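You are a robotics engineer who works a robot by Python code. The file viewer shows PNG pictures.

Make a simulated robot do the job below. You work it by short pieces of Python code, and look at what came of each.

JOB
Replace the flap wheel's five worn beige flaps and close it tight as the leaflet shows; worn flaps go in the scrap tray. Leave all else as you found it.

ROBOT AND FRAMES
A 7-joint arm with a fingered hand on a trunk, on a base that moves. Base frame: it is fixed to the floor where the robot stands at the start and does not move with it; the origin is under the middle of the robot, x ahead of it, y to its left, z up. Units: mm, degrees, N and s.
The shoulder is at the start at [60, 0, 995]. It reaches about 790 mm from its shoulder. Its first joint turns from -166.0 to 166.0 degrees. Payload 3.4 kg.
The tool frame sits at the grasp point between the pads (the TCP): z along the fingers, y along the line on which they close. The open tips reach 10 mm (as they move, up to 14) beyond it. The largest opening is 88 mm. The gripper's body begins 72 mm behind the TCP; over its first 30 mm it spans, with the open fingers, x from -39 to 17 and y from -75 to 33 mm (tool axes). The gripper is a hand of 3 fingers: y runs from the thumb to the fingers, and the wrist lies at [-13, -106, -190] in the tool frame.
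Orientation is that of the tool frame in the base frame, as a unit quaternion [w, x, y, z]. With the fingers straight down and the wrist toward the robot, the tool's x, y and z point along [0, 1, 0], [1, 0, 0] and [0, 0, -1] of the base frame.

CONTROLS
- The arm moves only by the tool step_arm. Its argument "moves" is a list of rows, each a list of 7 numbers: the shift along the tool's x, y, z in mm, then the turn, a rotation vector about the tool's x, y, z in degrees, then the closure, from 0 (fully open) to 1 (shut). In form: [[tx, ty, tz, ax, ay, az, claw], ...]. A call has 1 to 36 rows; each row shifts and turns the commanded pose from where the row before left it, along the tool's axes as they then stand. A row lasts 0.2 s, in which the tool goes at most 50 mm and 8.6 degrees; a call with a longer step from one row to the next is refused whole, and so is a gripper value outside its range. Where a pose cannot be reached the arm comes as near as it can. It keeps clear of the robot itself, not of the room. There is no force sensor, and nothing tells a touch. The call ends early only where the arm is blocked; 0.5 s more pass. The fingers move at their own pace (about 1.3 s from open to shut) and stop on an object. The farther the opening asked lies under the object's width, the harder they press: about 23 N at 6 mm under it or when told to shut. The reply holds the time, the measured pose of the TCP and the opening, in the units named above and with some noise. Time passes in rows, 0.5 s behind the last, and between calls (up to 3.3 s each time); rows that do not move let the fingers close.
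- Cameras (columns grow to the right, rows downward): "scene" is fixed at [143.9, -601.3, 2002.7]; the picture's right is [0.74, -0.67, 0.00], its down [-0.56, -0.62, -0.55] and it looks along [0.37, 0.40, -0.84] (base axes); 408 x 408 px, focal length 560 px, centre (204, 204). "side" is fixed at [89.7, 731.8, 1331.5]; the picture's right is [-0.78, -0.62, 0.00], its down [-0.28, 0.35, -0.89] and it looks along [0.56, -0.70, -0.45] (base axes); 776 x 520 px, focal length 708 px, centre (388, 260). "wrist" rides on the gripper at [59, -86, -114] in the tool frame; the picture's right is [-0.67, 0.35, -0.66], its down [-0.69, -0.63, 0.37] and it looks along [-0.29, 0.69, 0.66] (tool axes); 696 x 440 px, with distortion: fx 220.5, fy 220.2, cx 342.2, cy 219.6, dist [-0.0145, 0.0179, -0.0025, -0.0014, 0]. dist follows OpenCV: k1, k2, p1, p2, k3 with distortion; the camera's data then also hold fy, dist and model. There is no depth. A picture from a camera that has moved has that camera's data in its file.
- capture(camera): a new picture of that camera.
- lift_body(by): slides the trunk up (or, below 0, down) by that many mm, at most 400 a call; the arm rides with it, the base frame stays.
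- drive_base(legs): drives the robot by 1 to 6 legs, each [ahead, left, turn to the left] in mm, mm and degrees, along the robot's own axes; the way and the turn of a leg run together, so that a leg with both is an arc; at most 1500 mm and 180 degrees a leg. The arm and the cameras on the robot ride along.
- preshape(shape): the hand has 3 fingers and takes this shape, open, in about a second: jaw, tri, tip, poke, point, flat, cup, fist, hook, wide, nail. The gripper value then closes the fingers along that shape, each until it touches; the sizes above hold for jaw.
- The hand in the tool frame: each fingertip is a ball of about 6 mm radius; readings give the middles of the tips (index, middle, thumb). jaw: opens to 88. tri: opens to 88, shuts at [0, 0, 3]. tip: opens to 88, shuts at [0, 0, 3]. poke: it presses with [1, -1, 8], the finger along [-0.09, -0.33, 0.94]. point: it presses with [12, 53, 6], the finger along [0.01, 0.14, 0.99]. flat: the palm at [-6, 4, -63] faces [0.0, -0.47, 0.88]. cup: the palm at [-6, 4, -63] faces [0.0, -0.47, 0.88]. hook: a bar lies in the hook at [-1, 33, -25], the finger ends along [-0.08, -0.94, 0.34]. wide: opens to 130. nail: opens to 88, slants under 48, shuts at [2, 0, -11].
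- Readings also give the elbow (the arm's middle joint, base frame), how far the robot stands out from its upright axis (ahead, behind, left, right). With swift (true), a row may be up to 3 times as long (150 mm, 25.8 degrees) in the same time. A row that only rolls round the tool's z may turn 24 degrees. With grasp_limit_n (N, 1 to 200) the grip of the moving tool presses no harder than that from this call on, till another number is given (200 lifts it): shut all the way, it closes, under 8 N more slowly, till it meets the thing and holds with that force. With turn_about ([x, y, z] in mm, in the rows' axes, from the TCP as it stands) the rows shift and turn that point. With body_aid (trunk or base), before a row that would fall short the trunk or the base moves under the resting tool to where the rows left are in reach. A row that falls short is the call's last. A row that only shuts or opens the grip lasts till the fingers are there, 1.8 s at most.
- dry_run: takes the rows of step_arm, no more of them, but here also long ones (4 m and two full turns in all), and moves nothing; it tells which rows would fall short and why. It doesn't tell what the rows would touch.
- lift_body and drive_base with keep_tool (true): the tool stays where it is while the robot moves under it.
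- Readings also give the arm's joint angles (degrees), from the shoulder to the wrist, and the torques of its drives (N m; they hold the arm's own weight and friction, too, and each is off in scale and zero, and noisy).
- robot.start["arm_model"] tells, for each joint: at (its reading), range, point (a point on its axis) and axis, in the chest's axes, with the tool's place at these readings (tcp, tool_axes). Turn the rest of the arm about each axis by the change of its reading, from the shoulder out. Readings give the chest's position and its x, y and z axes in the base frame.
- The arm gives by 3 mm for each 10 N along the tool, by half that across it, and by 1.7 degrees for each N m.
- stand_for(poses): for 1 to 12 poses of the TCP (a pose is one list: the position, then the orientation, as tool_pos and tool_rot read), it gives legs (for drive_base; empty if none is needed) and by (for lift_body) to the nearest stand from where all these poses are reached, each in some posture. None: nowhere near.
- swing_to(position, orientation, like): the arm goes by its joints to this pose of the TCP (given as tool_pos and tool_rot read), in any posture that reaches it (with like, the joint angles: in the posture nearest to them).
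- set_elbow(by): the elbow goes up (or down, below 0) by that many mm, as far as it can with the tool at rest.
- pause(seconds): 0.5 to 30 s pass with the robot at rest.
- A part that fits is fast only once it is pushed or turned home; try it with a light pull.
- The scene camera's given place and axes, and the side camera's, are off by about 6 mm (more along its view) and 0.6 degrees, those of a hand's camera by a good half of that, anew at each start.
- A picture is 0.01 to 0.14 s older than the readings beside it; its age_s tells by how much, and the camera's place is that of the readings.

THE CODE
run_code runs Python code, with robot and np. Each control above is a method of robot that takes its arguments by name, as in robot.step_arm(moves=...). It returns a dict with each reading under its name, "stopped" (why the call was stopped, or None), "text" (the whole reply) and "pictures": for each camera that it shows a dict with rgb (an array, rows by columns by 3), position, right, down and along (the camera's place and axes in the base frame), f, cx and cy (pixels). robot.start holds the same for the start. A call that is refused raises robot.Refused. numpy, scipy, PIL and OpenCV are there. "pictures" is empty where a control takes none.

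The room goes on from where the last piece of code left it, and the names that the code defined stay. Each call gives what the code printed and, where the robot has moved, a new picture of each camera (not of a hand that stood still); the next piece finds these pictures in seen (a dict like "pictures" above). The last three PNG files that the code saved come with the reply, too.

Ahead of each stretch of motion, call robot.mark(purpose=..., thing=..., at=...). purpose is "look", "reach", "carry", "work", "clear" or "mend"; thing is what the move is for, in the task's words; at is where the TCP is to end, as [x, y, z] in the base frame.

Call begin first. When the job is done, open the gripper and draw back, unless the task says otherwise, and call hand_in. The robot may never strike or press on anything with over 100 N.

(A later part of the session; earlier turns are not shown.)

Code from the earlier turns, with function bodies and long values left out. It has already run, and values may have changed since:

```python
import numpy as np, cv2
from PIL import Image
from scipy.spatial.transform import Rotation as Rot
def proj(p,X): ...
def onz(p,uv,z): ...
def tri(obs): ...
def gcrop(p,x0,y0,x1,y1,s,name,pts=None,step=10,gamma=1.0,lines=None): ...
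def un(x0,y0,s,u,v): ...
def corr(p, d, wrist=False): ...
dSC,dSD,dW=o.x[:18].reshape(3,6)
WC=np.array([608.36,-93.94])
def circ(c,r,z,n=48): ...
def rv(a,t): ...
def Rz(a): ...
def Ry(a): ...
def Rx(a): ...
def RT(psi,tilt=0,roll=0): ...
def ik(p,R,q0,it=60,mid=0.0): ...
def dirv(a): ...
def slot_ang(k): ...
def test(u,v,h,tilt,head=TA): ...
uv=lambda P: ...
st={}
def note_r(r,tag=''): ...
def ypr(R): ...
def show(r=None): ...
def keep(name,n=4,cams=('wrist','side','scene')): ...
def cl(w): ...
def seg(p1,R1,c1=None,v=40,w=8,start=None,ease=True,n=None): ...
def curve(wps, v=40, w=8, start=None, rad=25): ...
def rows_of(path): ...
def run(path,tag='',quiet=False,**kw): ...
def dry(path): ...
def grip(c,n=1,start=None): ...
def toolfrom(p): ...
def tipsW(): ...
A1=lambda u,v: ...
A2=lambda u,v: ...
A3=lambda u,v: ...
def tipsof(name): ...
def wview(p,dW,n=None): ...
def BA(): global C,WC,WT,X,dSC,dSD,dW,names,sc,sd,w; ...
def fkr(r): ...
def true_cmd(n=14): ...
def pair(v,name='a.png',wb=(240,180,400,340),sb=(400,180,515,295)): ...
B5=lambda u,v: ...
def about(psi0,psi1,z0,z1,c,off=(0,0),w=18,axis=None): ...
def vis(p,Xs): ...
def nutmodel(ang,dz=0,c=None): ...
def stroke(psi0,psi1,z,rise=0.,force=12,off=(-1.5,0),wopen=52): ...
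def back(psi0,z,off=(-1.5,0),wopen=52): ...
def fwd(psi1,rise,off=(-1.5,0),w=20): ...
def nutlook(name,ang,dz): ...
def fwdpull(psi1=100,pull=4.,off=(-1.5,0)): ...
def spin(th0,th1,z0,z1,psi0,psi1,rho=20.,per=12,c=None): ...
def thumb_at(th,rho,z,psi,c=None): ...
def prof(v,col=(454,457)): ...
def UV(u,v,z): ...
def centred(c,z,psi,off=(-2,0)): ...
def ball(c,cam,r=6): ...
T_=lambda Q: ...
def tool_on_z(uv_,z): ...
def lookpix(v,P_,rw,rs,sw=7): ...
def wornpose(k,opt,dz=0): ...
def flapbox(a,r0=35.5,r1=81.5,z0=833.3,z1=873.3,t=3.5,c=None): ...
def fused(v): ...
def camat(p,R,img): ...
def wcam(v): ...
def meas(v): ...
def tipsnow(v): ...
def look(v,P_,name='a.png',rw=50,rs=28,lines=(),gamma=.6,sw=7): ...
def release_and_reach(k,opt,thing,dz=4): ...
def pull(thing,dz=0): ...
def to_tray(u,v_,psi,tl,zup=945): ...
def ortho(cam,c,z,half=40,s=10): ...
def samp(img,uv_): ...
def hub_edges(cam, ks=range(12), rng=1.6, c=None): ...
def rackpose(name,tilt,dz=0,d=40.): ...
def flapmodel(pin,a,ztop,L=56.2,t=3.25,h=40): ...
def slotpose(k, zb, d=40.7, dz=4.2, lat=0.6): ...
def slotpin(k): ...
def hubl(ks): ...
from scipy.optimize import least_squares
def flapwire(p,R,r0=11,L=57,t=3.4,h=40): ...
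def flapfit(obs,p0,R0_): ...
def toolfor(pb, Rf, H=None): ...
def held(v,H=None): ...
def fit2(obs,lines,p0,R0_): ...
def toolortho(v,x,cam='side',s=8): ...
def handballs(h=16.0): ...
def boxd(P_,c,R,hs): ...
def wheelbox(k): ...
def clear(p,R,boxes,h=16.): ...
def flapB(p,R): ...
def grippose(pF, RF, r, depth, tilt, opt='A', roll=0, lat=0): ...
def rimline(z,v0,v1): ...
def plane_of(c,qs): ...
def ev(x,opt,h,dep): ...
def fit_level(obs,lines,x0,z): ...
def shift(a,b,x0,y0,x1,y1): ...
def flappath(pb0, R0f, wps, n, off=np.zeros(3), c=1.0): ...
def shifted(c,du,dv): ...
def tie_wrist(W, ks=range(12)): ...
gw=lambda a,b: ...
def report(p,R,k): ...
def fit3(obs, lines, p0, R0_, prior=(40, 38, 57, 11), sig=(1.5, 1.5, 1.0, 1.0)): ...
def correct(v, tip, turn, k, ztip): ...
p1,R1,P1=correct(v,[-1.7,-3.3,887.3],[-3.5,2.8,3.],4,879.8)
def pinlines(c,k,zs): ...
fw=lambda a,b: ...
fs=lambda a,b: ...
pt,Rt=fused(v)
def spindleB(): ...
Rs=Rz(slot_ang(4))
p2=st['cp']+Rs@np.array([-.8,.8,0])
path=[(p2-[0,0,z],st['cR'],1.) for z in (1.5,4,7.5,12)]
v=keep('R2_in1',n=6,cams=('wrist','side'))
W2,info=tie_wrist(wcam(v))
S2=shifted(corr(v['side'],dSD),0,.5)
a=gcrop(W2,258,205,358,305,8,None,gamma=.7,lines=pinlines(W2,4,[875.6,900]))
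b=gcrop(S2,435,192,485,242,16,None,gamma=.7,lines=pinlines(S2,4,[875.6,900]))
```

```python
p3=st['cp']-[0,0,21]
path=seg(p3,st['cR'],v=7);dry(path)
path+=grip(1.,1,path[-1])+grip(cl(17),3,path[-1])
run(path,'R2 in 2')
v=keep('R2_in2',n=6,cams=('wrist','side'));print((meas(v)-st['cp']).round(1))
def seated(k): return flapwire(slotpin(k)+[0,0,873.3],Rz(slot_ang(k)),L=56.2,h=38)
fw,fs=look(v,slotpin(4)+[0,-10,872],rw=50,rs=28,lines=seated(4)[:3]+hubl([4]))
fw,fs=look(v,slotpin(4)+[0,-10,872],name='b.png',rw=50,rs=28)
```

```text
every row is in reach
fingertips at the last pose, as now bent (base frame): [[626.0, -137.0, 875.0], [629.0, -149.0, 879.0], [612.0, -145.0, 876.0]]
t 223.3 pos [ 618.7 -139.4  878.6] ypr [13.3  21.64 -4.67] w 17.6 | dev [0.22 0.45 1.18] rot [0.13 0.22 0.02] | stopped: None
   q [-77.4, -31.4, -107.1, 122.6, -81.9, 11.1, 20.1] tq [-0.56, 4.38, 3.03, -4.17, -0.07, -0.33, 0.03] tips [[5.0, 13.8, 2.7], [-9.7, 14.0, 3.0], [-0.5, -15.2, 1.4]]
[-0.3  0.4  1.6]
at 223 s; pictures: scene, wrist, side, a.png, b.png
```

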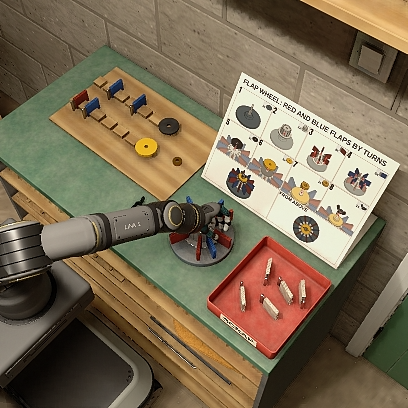

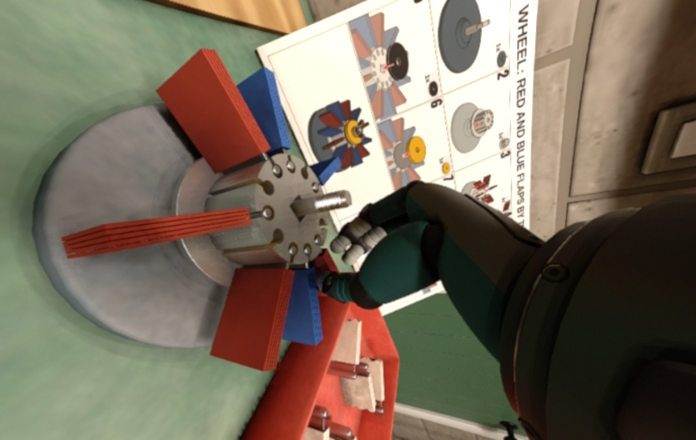

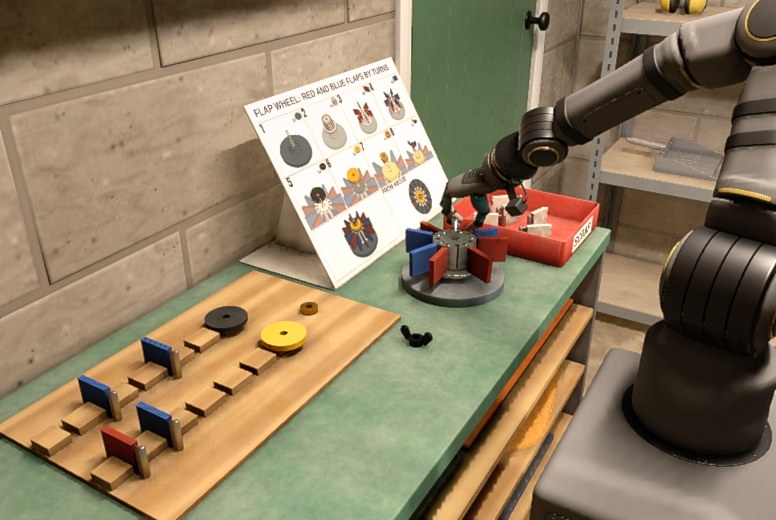

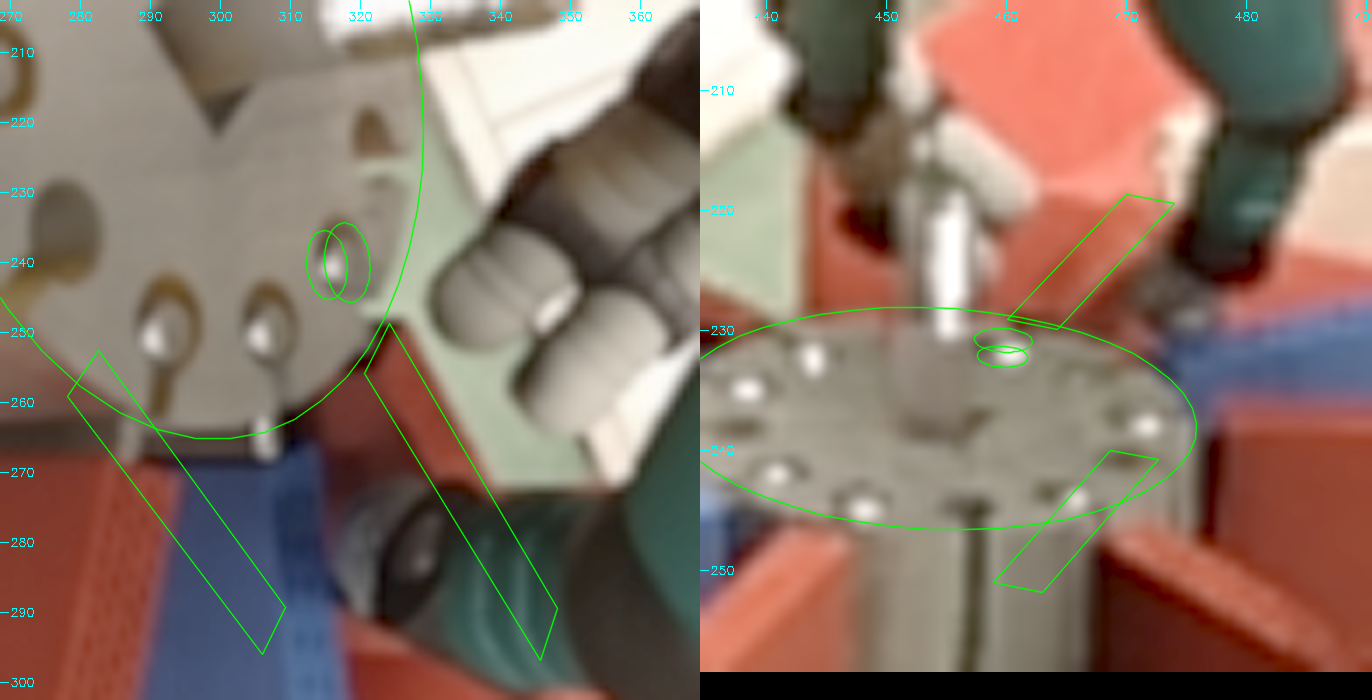

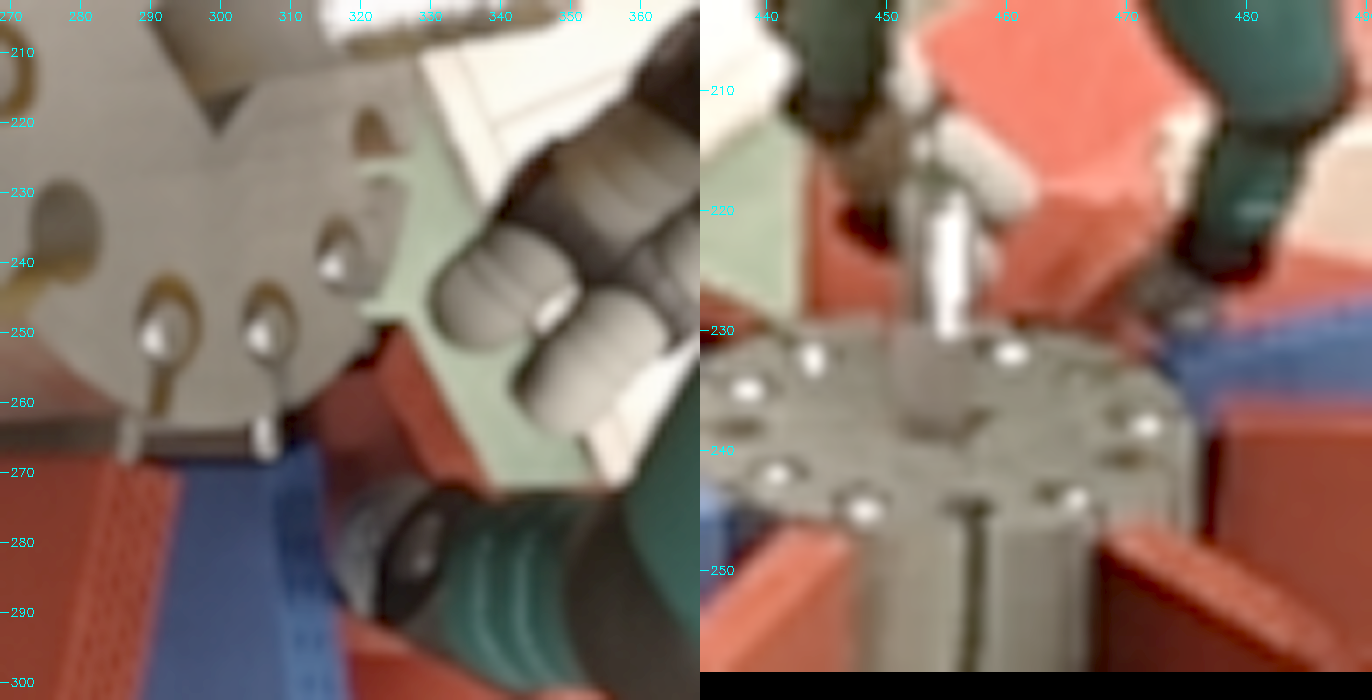

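```python
RK={'R1':(668.0,371.9),'B1':(668.6,325.8),'B2':(763.5,325.9),'B3':(763.2,234.0)}
def rackflap(n): return UV(*RK[n],845.0),Rz(7.6)
def grasp_on(pF,RF,r,dep,tilt,opt='A'):
    # dep: least depth of the three tips under the top edge
    R=RF@RT(90 if opt=='A' else -90,tilt,0);tips=np.array([[5,8,2.8],[-9.3,8,3],[0,-8,2.3]])@R.T@RF
    return pF+RF@np.array([r,0,-(dep+tips[:,2].max())]),R
def longdry(poses):
    print(robot.dry_run(moves=rows_of([(p,R,cl(20)) for p,R in poses]))['text'][:420])
p0=st['cp'];a0=ypr(st['cR'])
for tilt in (15,20,25):
    g,Rg=grasp_on(*rackflap('R1'),32,10,tilt)
    t,Rs_=grasp_on(slotpin(0)+[0,0,920.],Rz(slot_ang(0)),32,10,tilt)
    print('tilt',tilt,g.round(1),t.round(1))
    longdry([(p0+[0,0,60],st['cR']),(UV(630,60,935),RT(55,tilt)),(g+[0,0,60],Rg),(g,Rg),(g+[0,0,80],Rg),(UV(650,60,950),RT(115,tilt)),(t+[0,0,20],Rs_),(t-[0,0,38],Rs_)])
```

```text
tilt 15 [644.7 461.2 835.5] [650.  -54.  910.5]
every row is in reach
fingertips at the last pose, as now bent (base frame): [[638.0, -47.0, 869.0], [648.0, -38.0, 872.0], [661.0, -65.0, 871.0]]
tilt 20 [644.7 461.2 834.6] [650.  -54.  909.6]
every row is in reach
fingertips at the last pose, as now bent (base frame): [[639.0, -46.0, 867.0], [648.0, -37.0, 872.0], [661.0, -65.0, 870.0]]
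tilt 25 [644.7 461.2 833.8] [650.  -54.  908.8]
every row is in reach
fingertips at the last pose, as now bent (base frame): [[639.0, -46.0, 866.0], [648.0, -38.0, 872.0], [661.0, -65.0, 869.0]]
at 223 s; pictures: scene, wrist, side
```

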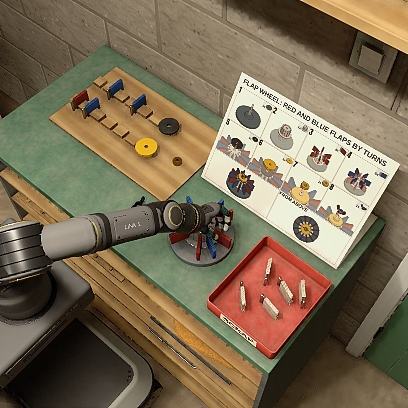

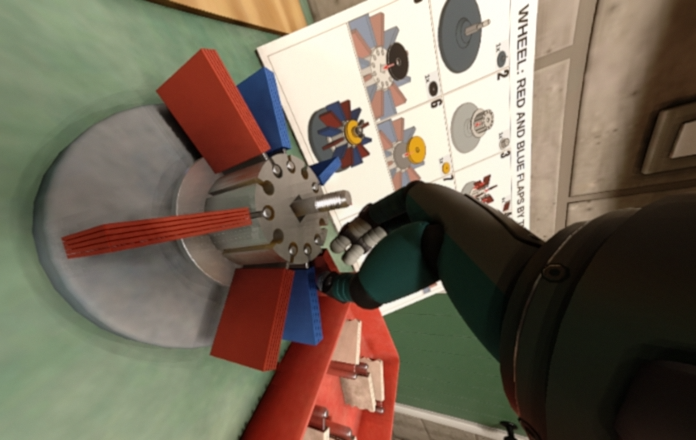

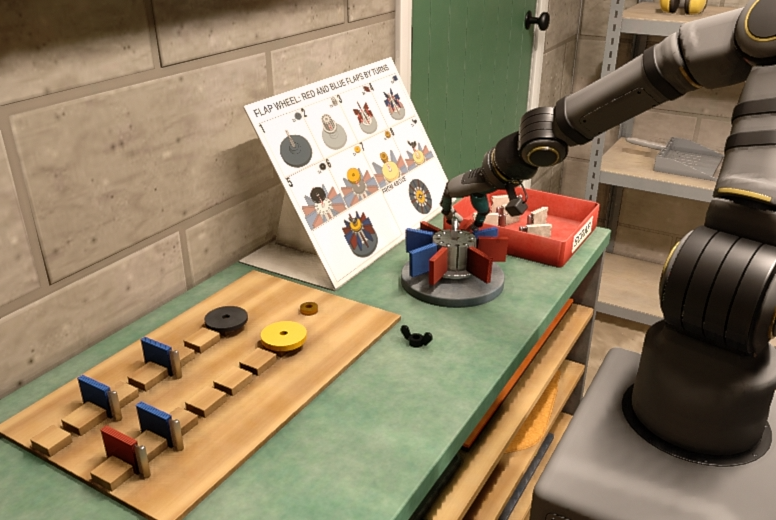

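```python
TL=18
g,Rg=grasp_on(*rackflap('R1'),32,10,TL)
path=seg(p0+[0,0,45],st['cR'],cl(20),v=25,ease=False)
path+=curve([(p0+[0,0,75],(16,21,-3),cl(20)),(UV(625,40,945),(55,TL),cl(20)),(g+[0,0,75],(97.6,TL),cl(20)),(g+[0,0,26],(97.6,TL),cl(20))],v=44,w=8,start=path[-1],rad=35)
print(len(path));dry(path)
robot.mark(purpose='reach',thing='new red flap',at=[float(x) for x in g])
run(path,'to R1')
v=keep('over_R1');print((meas(v)-st['cp']).round(1))
pF,RF=rackflap('R1')
fw,fs=look(v,pF+RF@np.array([22,0,-18]),rw=42,rs=35,lines=flapwire(pF,RF,h=39))
fw,fs=look(v,pF+RF@np.array([22,0,-18]),name='b.png',rw=42,rs=35)
```

```text
19
every row is in reach
fingertips at the last pose, as now bent (base frame): [[639.0, 474.0, 856.0], [652.0, 476.0, 861.0], [647.0, 446.0, 859.0]]
t 229.5 pos [646.9 462.3 860.9] ypr [97.66 18.11  0.06] w 20.5 | dev [ 2.24  1.09 -0.08] rot [-0.04 -0.12  0.06] | stopped: None
   q [-52.1, 53.3, -41.6, 69.8, 77.8, 53.1, -107.6] tq [-0.35, -12.9, -3.5, -4.08, 0.17, -0.15, 0.05] tips [[4.2, 15.8, 2.6], [-8.9, 16.2, 3.1], [-0.1, -16.8, 1.9]]
[ 2.   0.4 -0.4]
at 229 s; pictures: scene, wrist, side, a.png, b.png
```

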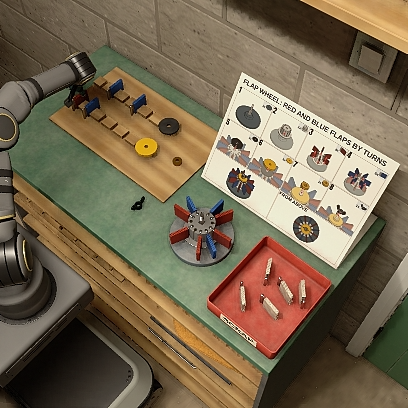

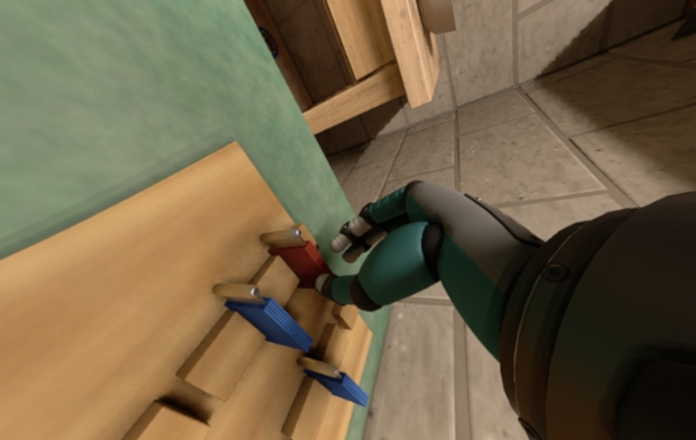

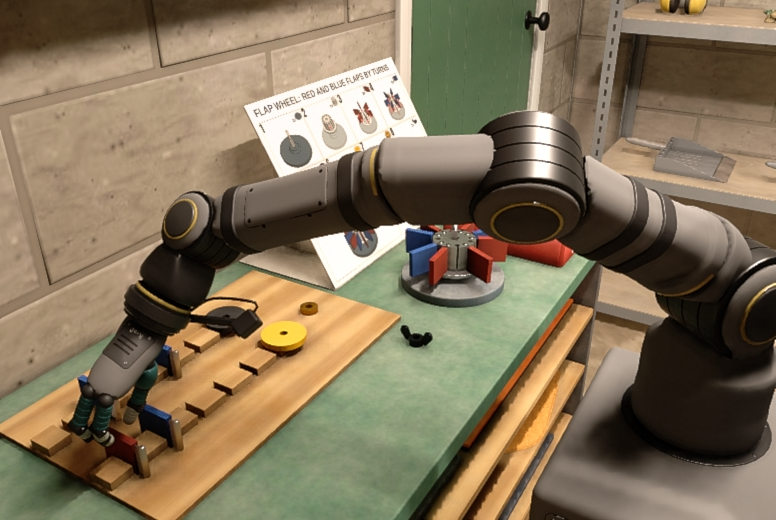

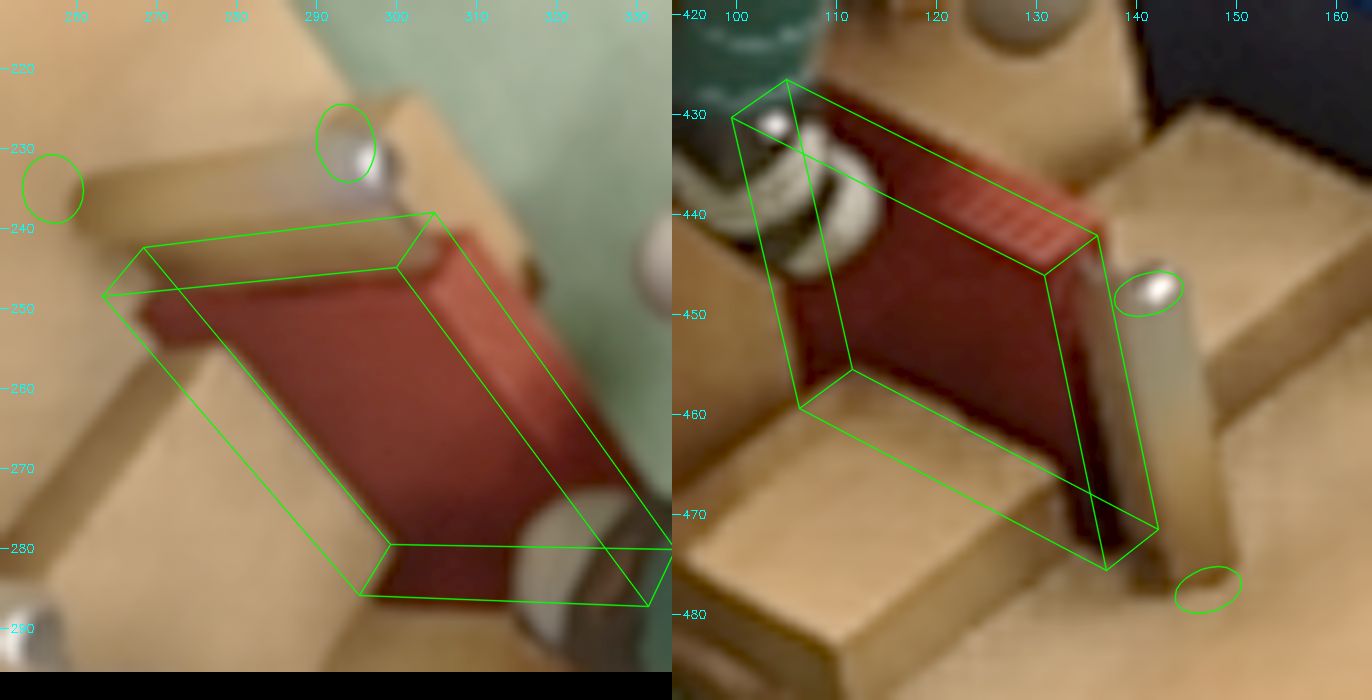

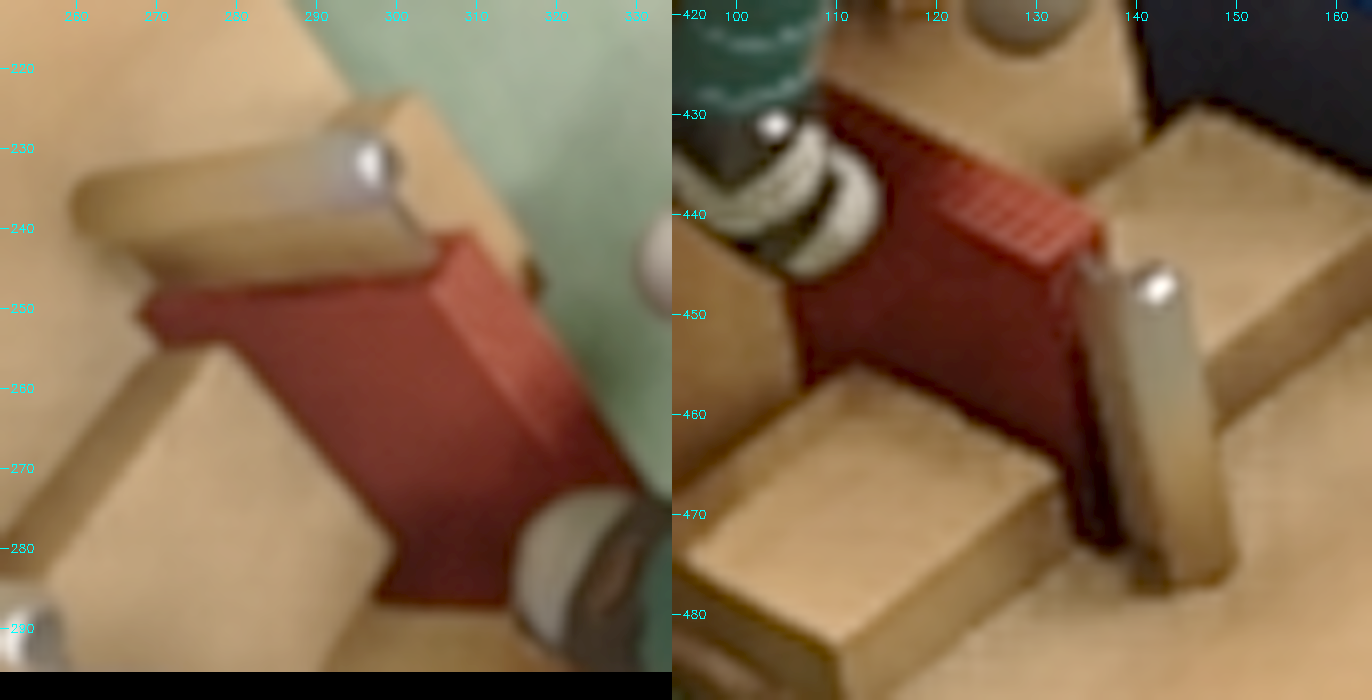

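```python
for nm,a,b in [('pin top ball',(355,167),(1155,298)),('pad in far top',(470,227),(1043,268)),('pad in near top',(428,285),(1103,228)),]:
    P_,e=tri([fw(*a),fs(*b)]);print(nm,np.round(uv(P_),1),e)
for nm,a in [('bottom near in',(133,315)),('bottom near out',(365,603))]:
    c,q=fw(*a);print(nm,np.round(uv(onz(c,q,806)),1))
for nm,a in [('far edge',(630,460)),('near edge',(545,445)),('in far',(470,227)),('in near',(428,285))]:
    c,q=fw(*a);print(nm,[np.round(uv(onz(c,q,z)),1) for z in (845,846)])
print(np.round(uv(meas(v)),1),np.round(uv(np.array(st['r']['tool_pos'])),1),np.round(uv(toolfrom(v['wrist'])[0]),1),np.round(uv(fkr(st['r'])[0]),1))
S_=corr(v['side'],dSD)
gcrop(S_,60,370,180,480,8,'a.png',gamma=.7,lines=[proj(S_,ball(t,6,S_)) if False else proj(S_,circ(t,6,t[2])) for t in tipsnow(v)]);
```

```text
pin top ball [669.3 371.1 844.1] [array([-1.6, -0.6]), array([-0.89, -0.69])]
pad in far top [680.3 375.3 846.5] [array([-1.89, -0.76]), array([-1.05, -0.95])]
pad in near top [680.  368.  846.3] [array([-2.07, -0.81]), array([-1.11, -0.98])]
bottom near in [682.8 369.7 806. ]
bottom near out [726.2 368.4 806. ]
far edge [array([713.9, 377.2, 845. ]), array([712.9, 376.3, 846. ])]
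near edge [array([703.3, 370. , 845. ]), array([702.4, 369.2, 846. ])]
in far [array([683. , 377.6, 845. ]), array([682.3, 376.7, 846. ])]
in near [array([682.7, 370.1, 845. ]), array([682. , 369.3, 846. ])]
[702.1 372.  860.6] [702.4 372.7 860.9] [701.8 371.4 860.5] [702.6 371.8 860. ]
at 229 s; pictures: a.png
```

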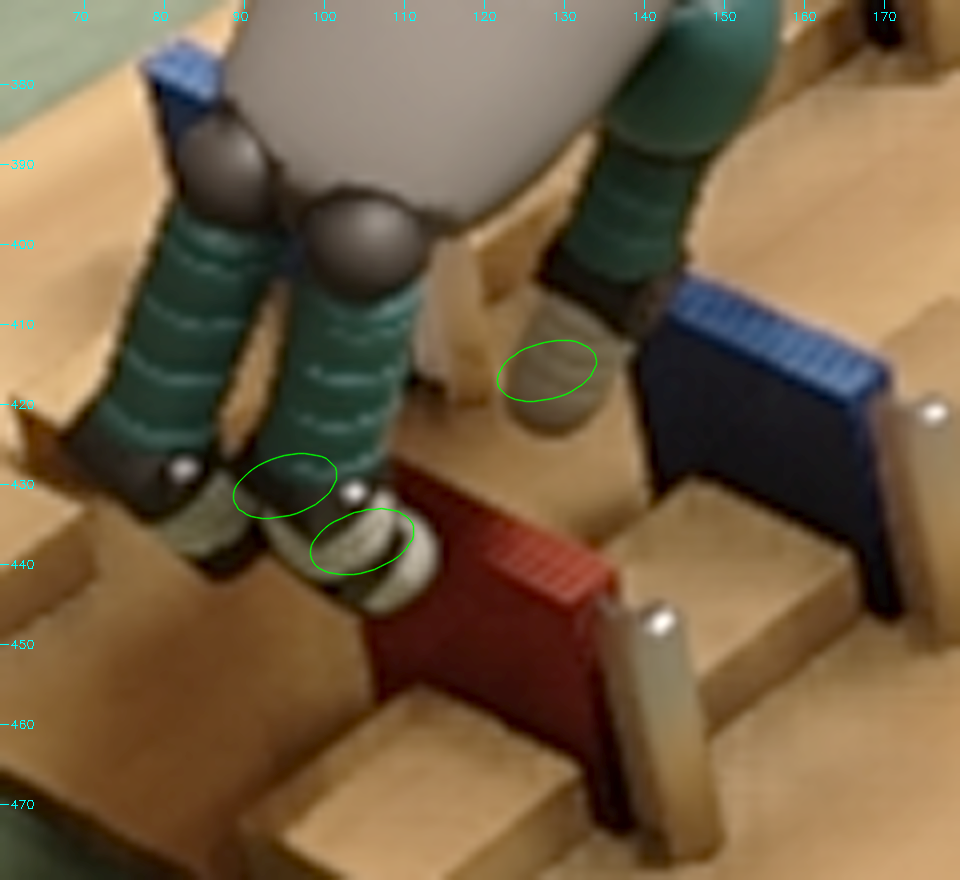

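```python
pF,RF=UV(671,372.7,846.),Rz(7.6)
g=UV(701.5,372.9,833.8)
path=seg(g,Rg,v=12)
path+=grip(path[-1][2],2,path[-1])+grip(1.,3,path[-1])
run(path,'grip R1',grasp_limit_n=15)
v=keep('grip_R1',cams=('wrist','side'));print([(RF.T@(t-pF)).round(1) for t in tipsnow(v)])
robot.mark(purpose='carry',thing='new red flap',at=[float(x) for x in t])
g=st['cp']
run([(g+[0,0,z],Rg,1.) for z in (2,5,10,16)],'lift R1')
v2=keep('lift_R1',cams=('wrist','side'))
Image.fromarray(np.hstack([gcrop(w['wrist'],260,210,360,310,7,None,gamma=.6) for w in (v,v2)])).save('a.png')
```

```text
t 232.2 pos [646.  461.7 833. ] ypr [97.66 18.11  0.06] w 3.9 | dev [-0.02 -0.7  -0.8 ] rot [-0.04 -0.12  0.06] | stopped: None
   q [-51.1, 55.2, -39.2, 70.9, 79.9, 50.6, -111.0] tq [-0.16, -13.09, -3.42, -4.12, 0.17, -0.07, 0.1] tips [[4.5, 7.2, 2.6], [-8.9, 6.9, 2.9], [-0.7, -8.4, 2.3]]
[array([ 27.3,   6.2, -16.7]), array([ 40.1,   5.9, -12.8]), array([ 32.1,  -9.4, -14.7])]
t 233.6 pos [647.2 461.7 848.8] ypr [97.64 18.1   0.17] w 4.3 | dev [ 1.18 -0.7  -1.  ] rot [-0.16 -0.12  0.04] | stopped: None
   q [-51.4, 53.9, -40.0, 70.0, 78.0, 51.8, -108.6] tq [0.17, -12.21, -3.61, -4.42, 0.14, -0.01, 0.11] tips [[4.5, 7.2, 2.6], [-8.9, 6.9, 2.9], [-0.7, -8.4, 2.3]]
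at 234 s; pictures: scene, wrist, side, a.png
```

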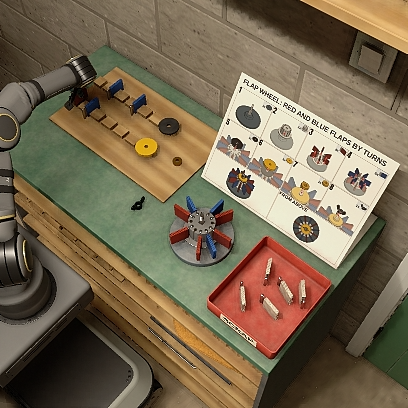

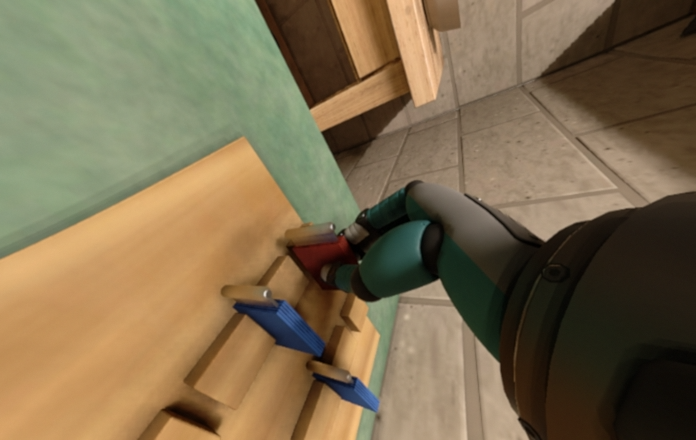

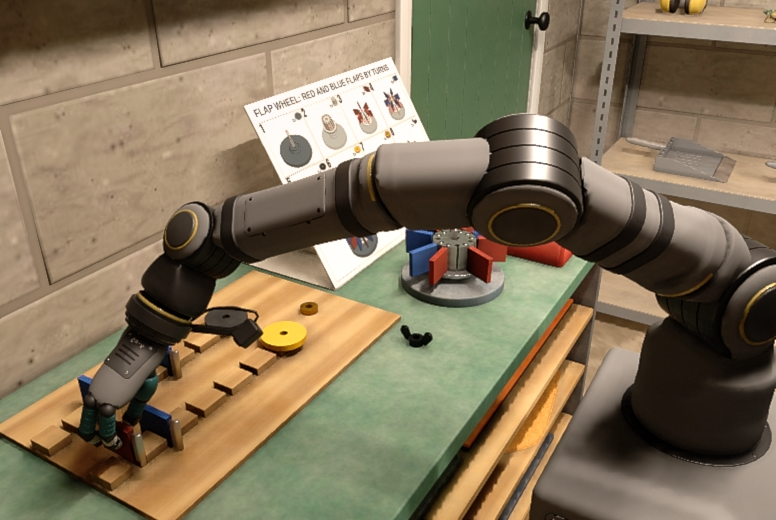

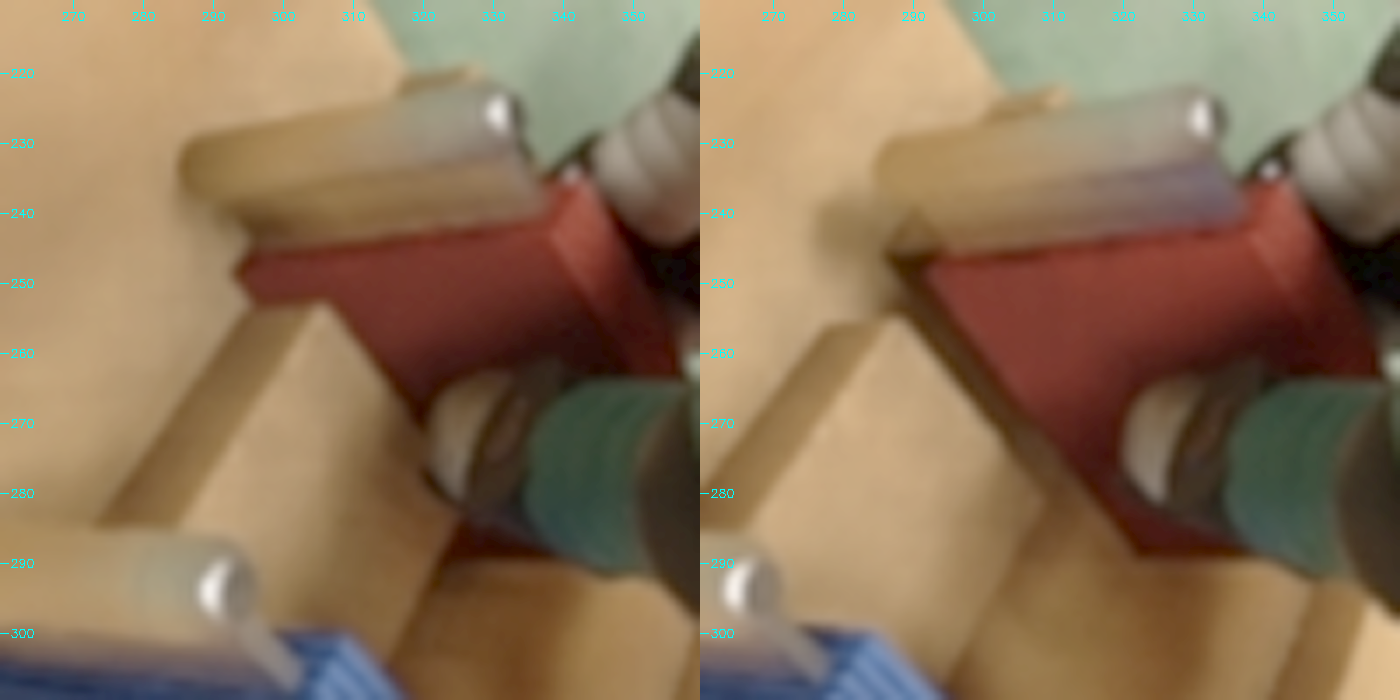

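```python
v=v2;W=wcam(v)
gw=lambda a,b:(W,un(260,210,7,a-700,b))
fw,fs=look(v,pF+RF@np.array([22,0,-2]),name='b.png',rw=50,rs=35)
def flapfeat_w(f,topball,botball,in_near_bot,in_near_top,in_far_top,out_near_bot):
    return [((0,0,-3.6),f(*topball)),((0,0,-36.4),f(*botball)),((11,-3.5,-40),f(*in_near_bot)),((11,-3.5,0),f(*in_near_top)),((11,3.5,0),f(*in_far_top)),((57,-3.5,-40),f(*out_near_bot))]
obs=flapfeat_w(gw,(1188,123),(908,176),(926,268),(1248,230),(1283,178),(1141,556))
pF2,RF2,d,e=fit3(obs,[],pF+[0,0,16],RF,prior=(38.5,38.5,56,10.8),sig=(.3,.3,.3,.3));print(d,e,np.round(uv(pF2),1),np.degrees(Rot.from_matrix(RF.T@RF2).as_rotvec()).round(1))
print([(RF2.T@(t-pF2)).round(1) for t in tipsnow(v)])
look(v,pF+RF@np.array([22,0,-2]),name='a.png',rw=50,rs=35,lines=flapwire(pF2-.75*RF2[:,2],RF2,L=56,h=38.5));
t0,Rt0=grasp_on(slotpin(0)+[0,0,920.],Rz(slot_ang(0)),32,13,TL)
p0=st['cp']
longdry([(p0+[0,0,70],Rg),(UV(660,60,950),RT(115,TL)),(t0+[0,0,20],Rt0),(t0-[0,0,38],Rt0)])
```

```text
[38.5 38.8 56.  10.1] [-0.2  0.   0.2 -0.8 -0.   0.6  0.7  0.2 -0.8 -0.1  0.  -0.  -0.   0.3 -0.  -0.7] [671.3 374.2 864. ] [-3.3  1.   0.1]
[array([ 27.4,   6.6, -17.7]), array([ 40.1,   6. , -13.6]), array([ 32.2,  -9.1, -16.5])]
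every row is in reach
fingertips at the last pose, as now bent (base frame): [[643.0, -52.0, 865.0], [653.0, -43.0, 869.0], [657.0, -60.0, 867.0]]
at 234 s; pictures: scene, wrist, side, b.png, a.png
```

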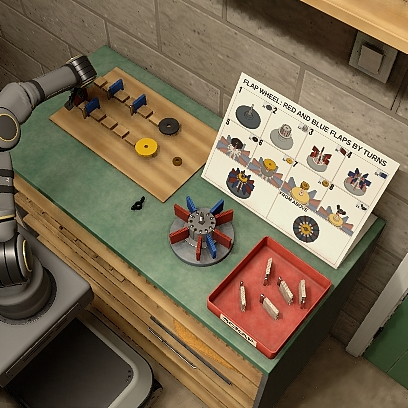

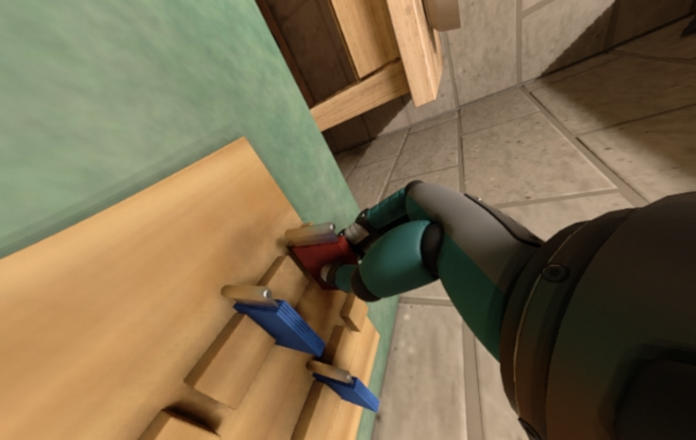

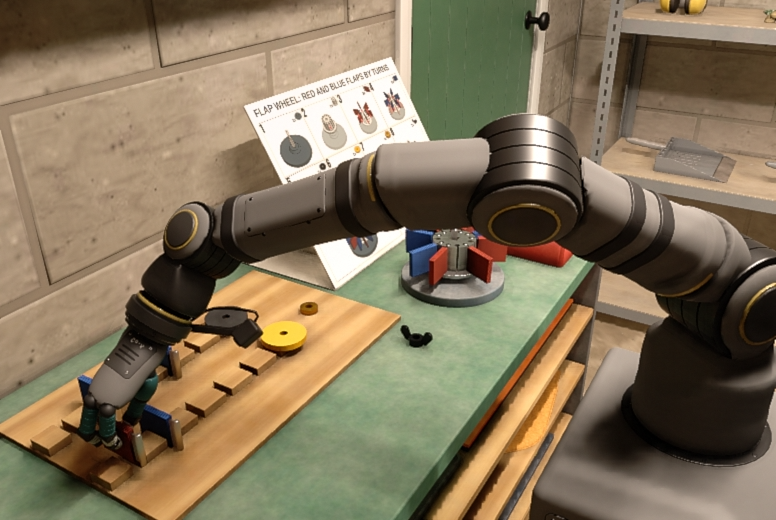

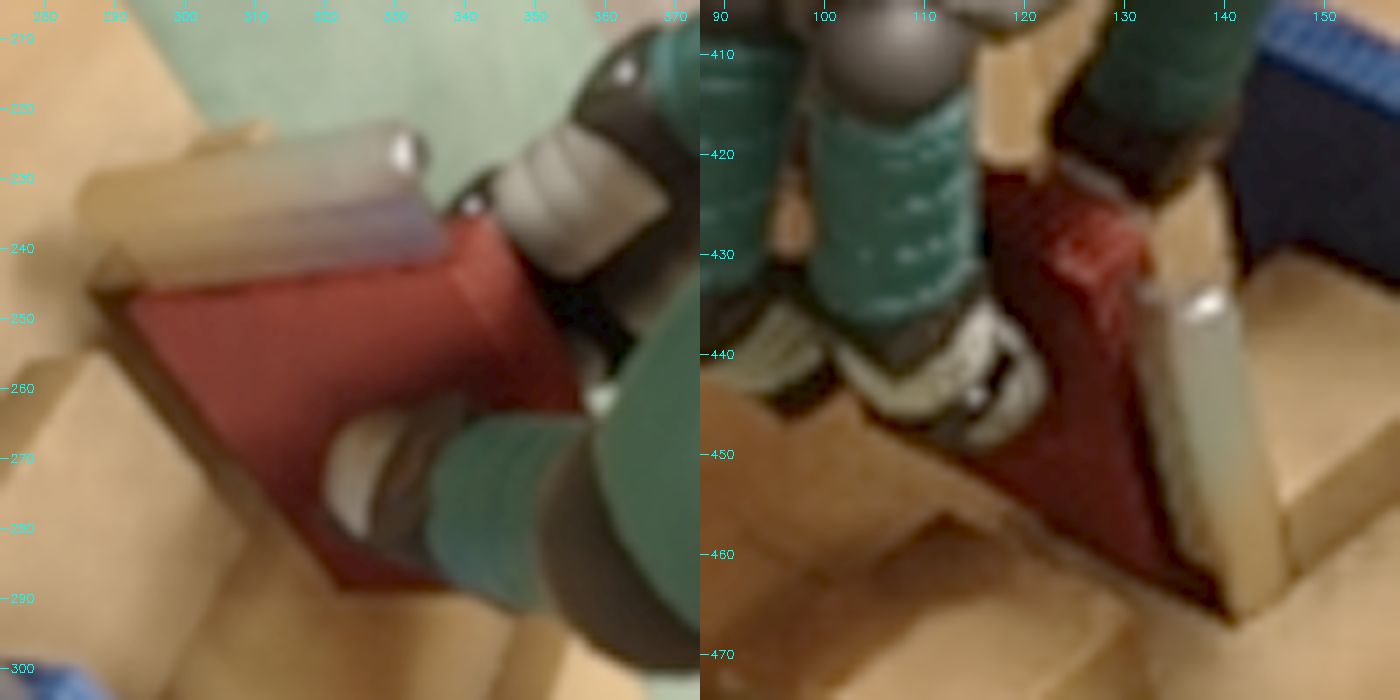

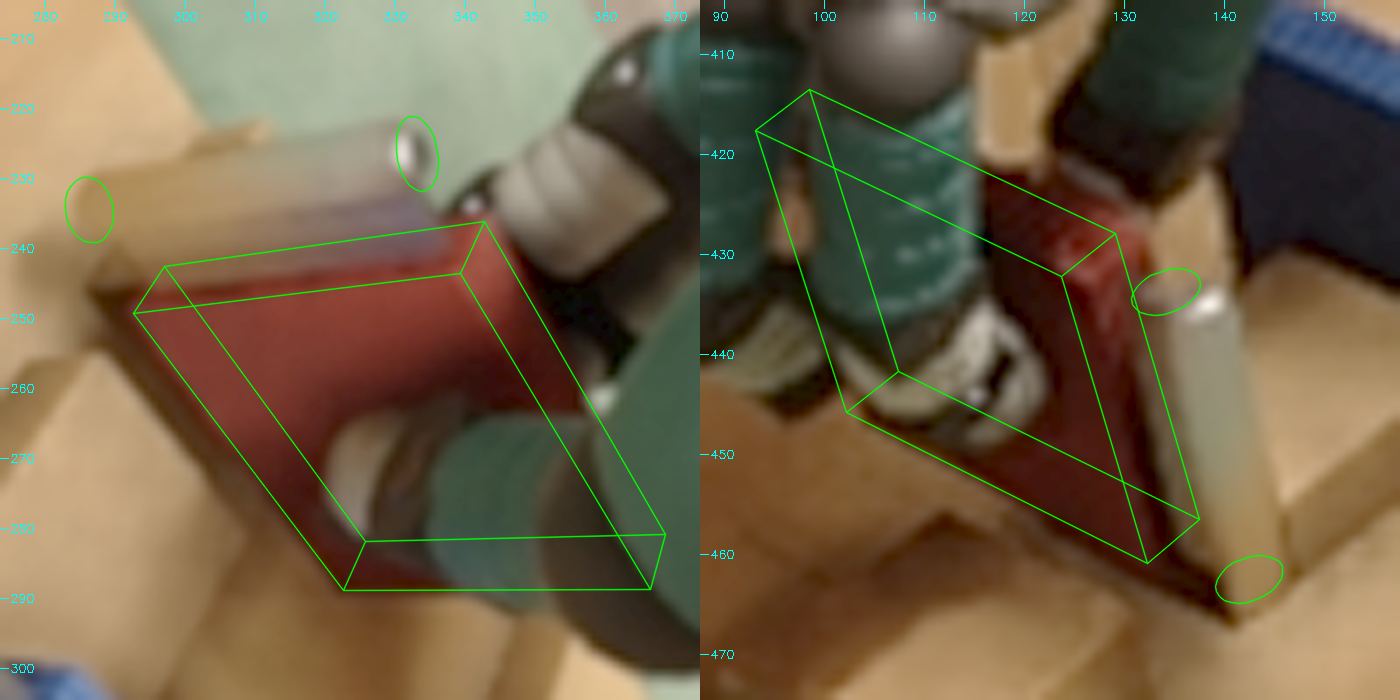

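```python
DIM=(38.3,38.5,56,10.6)
def subm(m,d=DIM):
    m=np.array(m,float);mid=-20.
    if m[0]==0: m[2]=mid+np.sign(m[2]-mid)*(d[1]/2-3.1)
    else: m[2]=mid+np.sign(m[2]-mid)*d[0]/2;m[0]=d[2] if m[0]>30 else d[3]
    return m
def fit4(obs,lines,p0,R0_,tips,rsig=1.5):
    def res(x):
        R=Rot.from_rotvec(x[3:6]).as_matrix()@R0_;p=p0+x[:3]
        r=[(proj(c,p+R@subm(m))[0]-q)/.4 for m,(c,q) in obs]
        for m0,m1,(c,q) in lines:
            a,b=proj(c,[p+R@subm(m0),p+R@subm(m1)]);t=(b-a)/np.linalg.norm(b-a);r.append([(t[0]*(q-a)[1]-t[1]*(q-a)[0])/.4])
        y=[(R.T@(t-p))[1] for t in tips]
        return np.concatenate(r+[[(.6*y[0]+.4*y[1]+y[2]-.4)/1.],np.degrees(x[3:6])/rsig])
    s=least_squares(res,np.zeros(6));R=Rot.from_rotvec(s.x[3:6]).as_matrix()@R0_
    return p0+s.x[:3],R,s.fun.round(1)
pF2,RF2,e=fit4(obs,[],pF+[0,0,16],RF,tipsnow(v));print(e,np.round(uv(pF2),1),np.degrees(Rot.from_matrix(RF.T@RF2).as_rotvec()).round(1),[(RF2.T@(t-pF2)).round(1) for t in tipsnow(v)])
pt,Rt=fused(v);HM=dict(R=Rt.T@RF2,p=Rt.T@(pF2-pt))
def pcurve(wps,v=40,w=8,start=None,rad=25):
    # as curve, but the waypoints carry full orientations
    def ang(R,ref):
        s=least_squares(lambda a:Rot.from_matrix(RT(*a).T@R).as_rotvec(),ref).x;return s
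    out=[];ref=np.array(ypr((start or (0,st['cR']))[1]))
    for p,R,c in wps:
        a=ang(R,np.array(ypr(R))) if isinstance(R,np.ndarray) and R.shape==(3,3) else np.array((list(R)+[0,0])[:3],float)
        out.append((p,a,c))
    return curve(out,v,w,start,rad)
t,Rt0=toolfor(slotpin(0)+[0,0,881.],Rz(slot_ang(0)))
p0=st['cp']
path=pcurve([(p0+[0,0,62],Rg,1),(UV(675,60,935),(113,TL),1),(t+[-4,25,22],Rt0,1)],v=42,w=8,rad=22)
path+=pcurve([(t+[0,0,14],Rt0,1),(t,Rt0,1)],v=14,start=path[-1],rad=12)
print(len(path),t.round(1),np.round(ypr(Rt0),1));dry(path)
robot.mark(purpose='carry',thing='new red flap',at=[float(x) for x in t])
run(path,'R1 to k0')
v=keep('R1_over',n=10,cams=('wrist','side'));print((meas(v)-st['cp']).round(1))
def slotview(v,k,name='a.png'):
    W2,info=tie_wrist(wcam(v));S2=shifted(corr(v['side'],dSD),0,.5);pF,RF=held(v);print('tie',info);report(pF,RF,k)
    balls=[pF+RF@subm((0,0,z)) for z in (-3,-37)];out=[];geo=[]
    for c,hw,hh,s in ((W2,38,38,11),(S2,18,26,16)):
        m=proj(c,(balls[0]+2*balls[1])/3+8*RF[:,0]*(c is W2))[0];x0,y0=int(round(m[0]-hw)),int(round(m[1]-hh))
        out.append(gcrop(c,x0,y0,x0+2*hw,y0+2*hh,s,None,gamma=.75,pts=proj(c,balls),lines=[proj(c,circ(slotpin(k),3.7,875.6))]));geo.append((c,x0,y0,s,out[-1].shape[1]))
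        print('balls at',[np.round((q-[x0,y0]+.5)*s-.5+[0 if c is W2 else geo[0][4],0]).tolist() for q in proj(c,balls)])
    h=max(o.shape[0] for o in out);Image.fromarray(np.hstack([np.pad(o,((0,h-o.shape[0]),(0,0),(0,0))) for o in out])).save(name)
    return (lambda a,b:(geo[0][0],un(*geo[0][1:4],a,b))),(lambda a,b:(geo[1][0],un(*geo[1][1:4],a-geo[0][4],b)))
fw,fs=slotview(v,0)
```

```text
[-1.5 -1.  -0.1 -3.3  0.2  2.   2.1  1.6 -1.2  0.6  0.5  0.3 -0.9 -1.9  0.3  0. ] [670.1 373.  865.1] [-2.8  0.8  0. ] [array([ 28.5,   7.7, -18.8]), array([ 41.3,   7.2, -14.8]), array([ 33.4,  -8. , -17.6])]
19 [649.7 -53.8 905.8] [132.6  18.9  -2.6]
every row is in reach
fingertips at the last pose, as now bent (base frame): [[643.0, -51.0, 902.0], [653.0, -42.0, 906.0], [656.0, -59.0, 904.0]]
t 238.6 pos [650.2 -54.9 905.9] ypr [132.54  18.74  -2.74] w 4.7 | dev [ 0.46 -1.09  0.15] rot [ 0.02  0.21 -0.02] | stopped: None
   q [26.7, 54.4, -13.0, 48.8, 39.1, 110.8, -165.4] tq [-0.48, -12.79, -0.71, -4.66, 0.16, 0.31, 0.08] tips [[5.6, 5.8, 3.4], [-8.9, 6.9, 2.9], [0.2, -8.6, 2.0]]
[ 1.  -1.3  1. ]
tie (np.float64(0.09), np.float64(0.26), np.float64(0.27), 223)
tip ball radial,lateral,z [ -0.22  -1.66 885.2 ] turn (roll,pitch,yaw) [0.  0.2 0. ]
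balls at [[651.0, 269.0], [218.0, 342.0]]
balls at [[1134.0, 209.0], [1124.0, 526.0]]
at 239 s; pictures: scene, wrist, side, a.png
```

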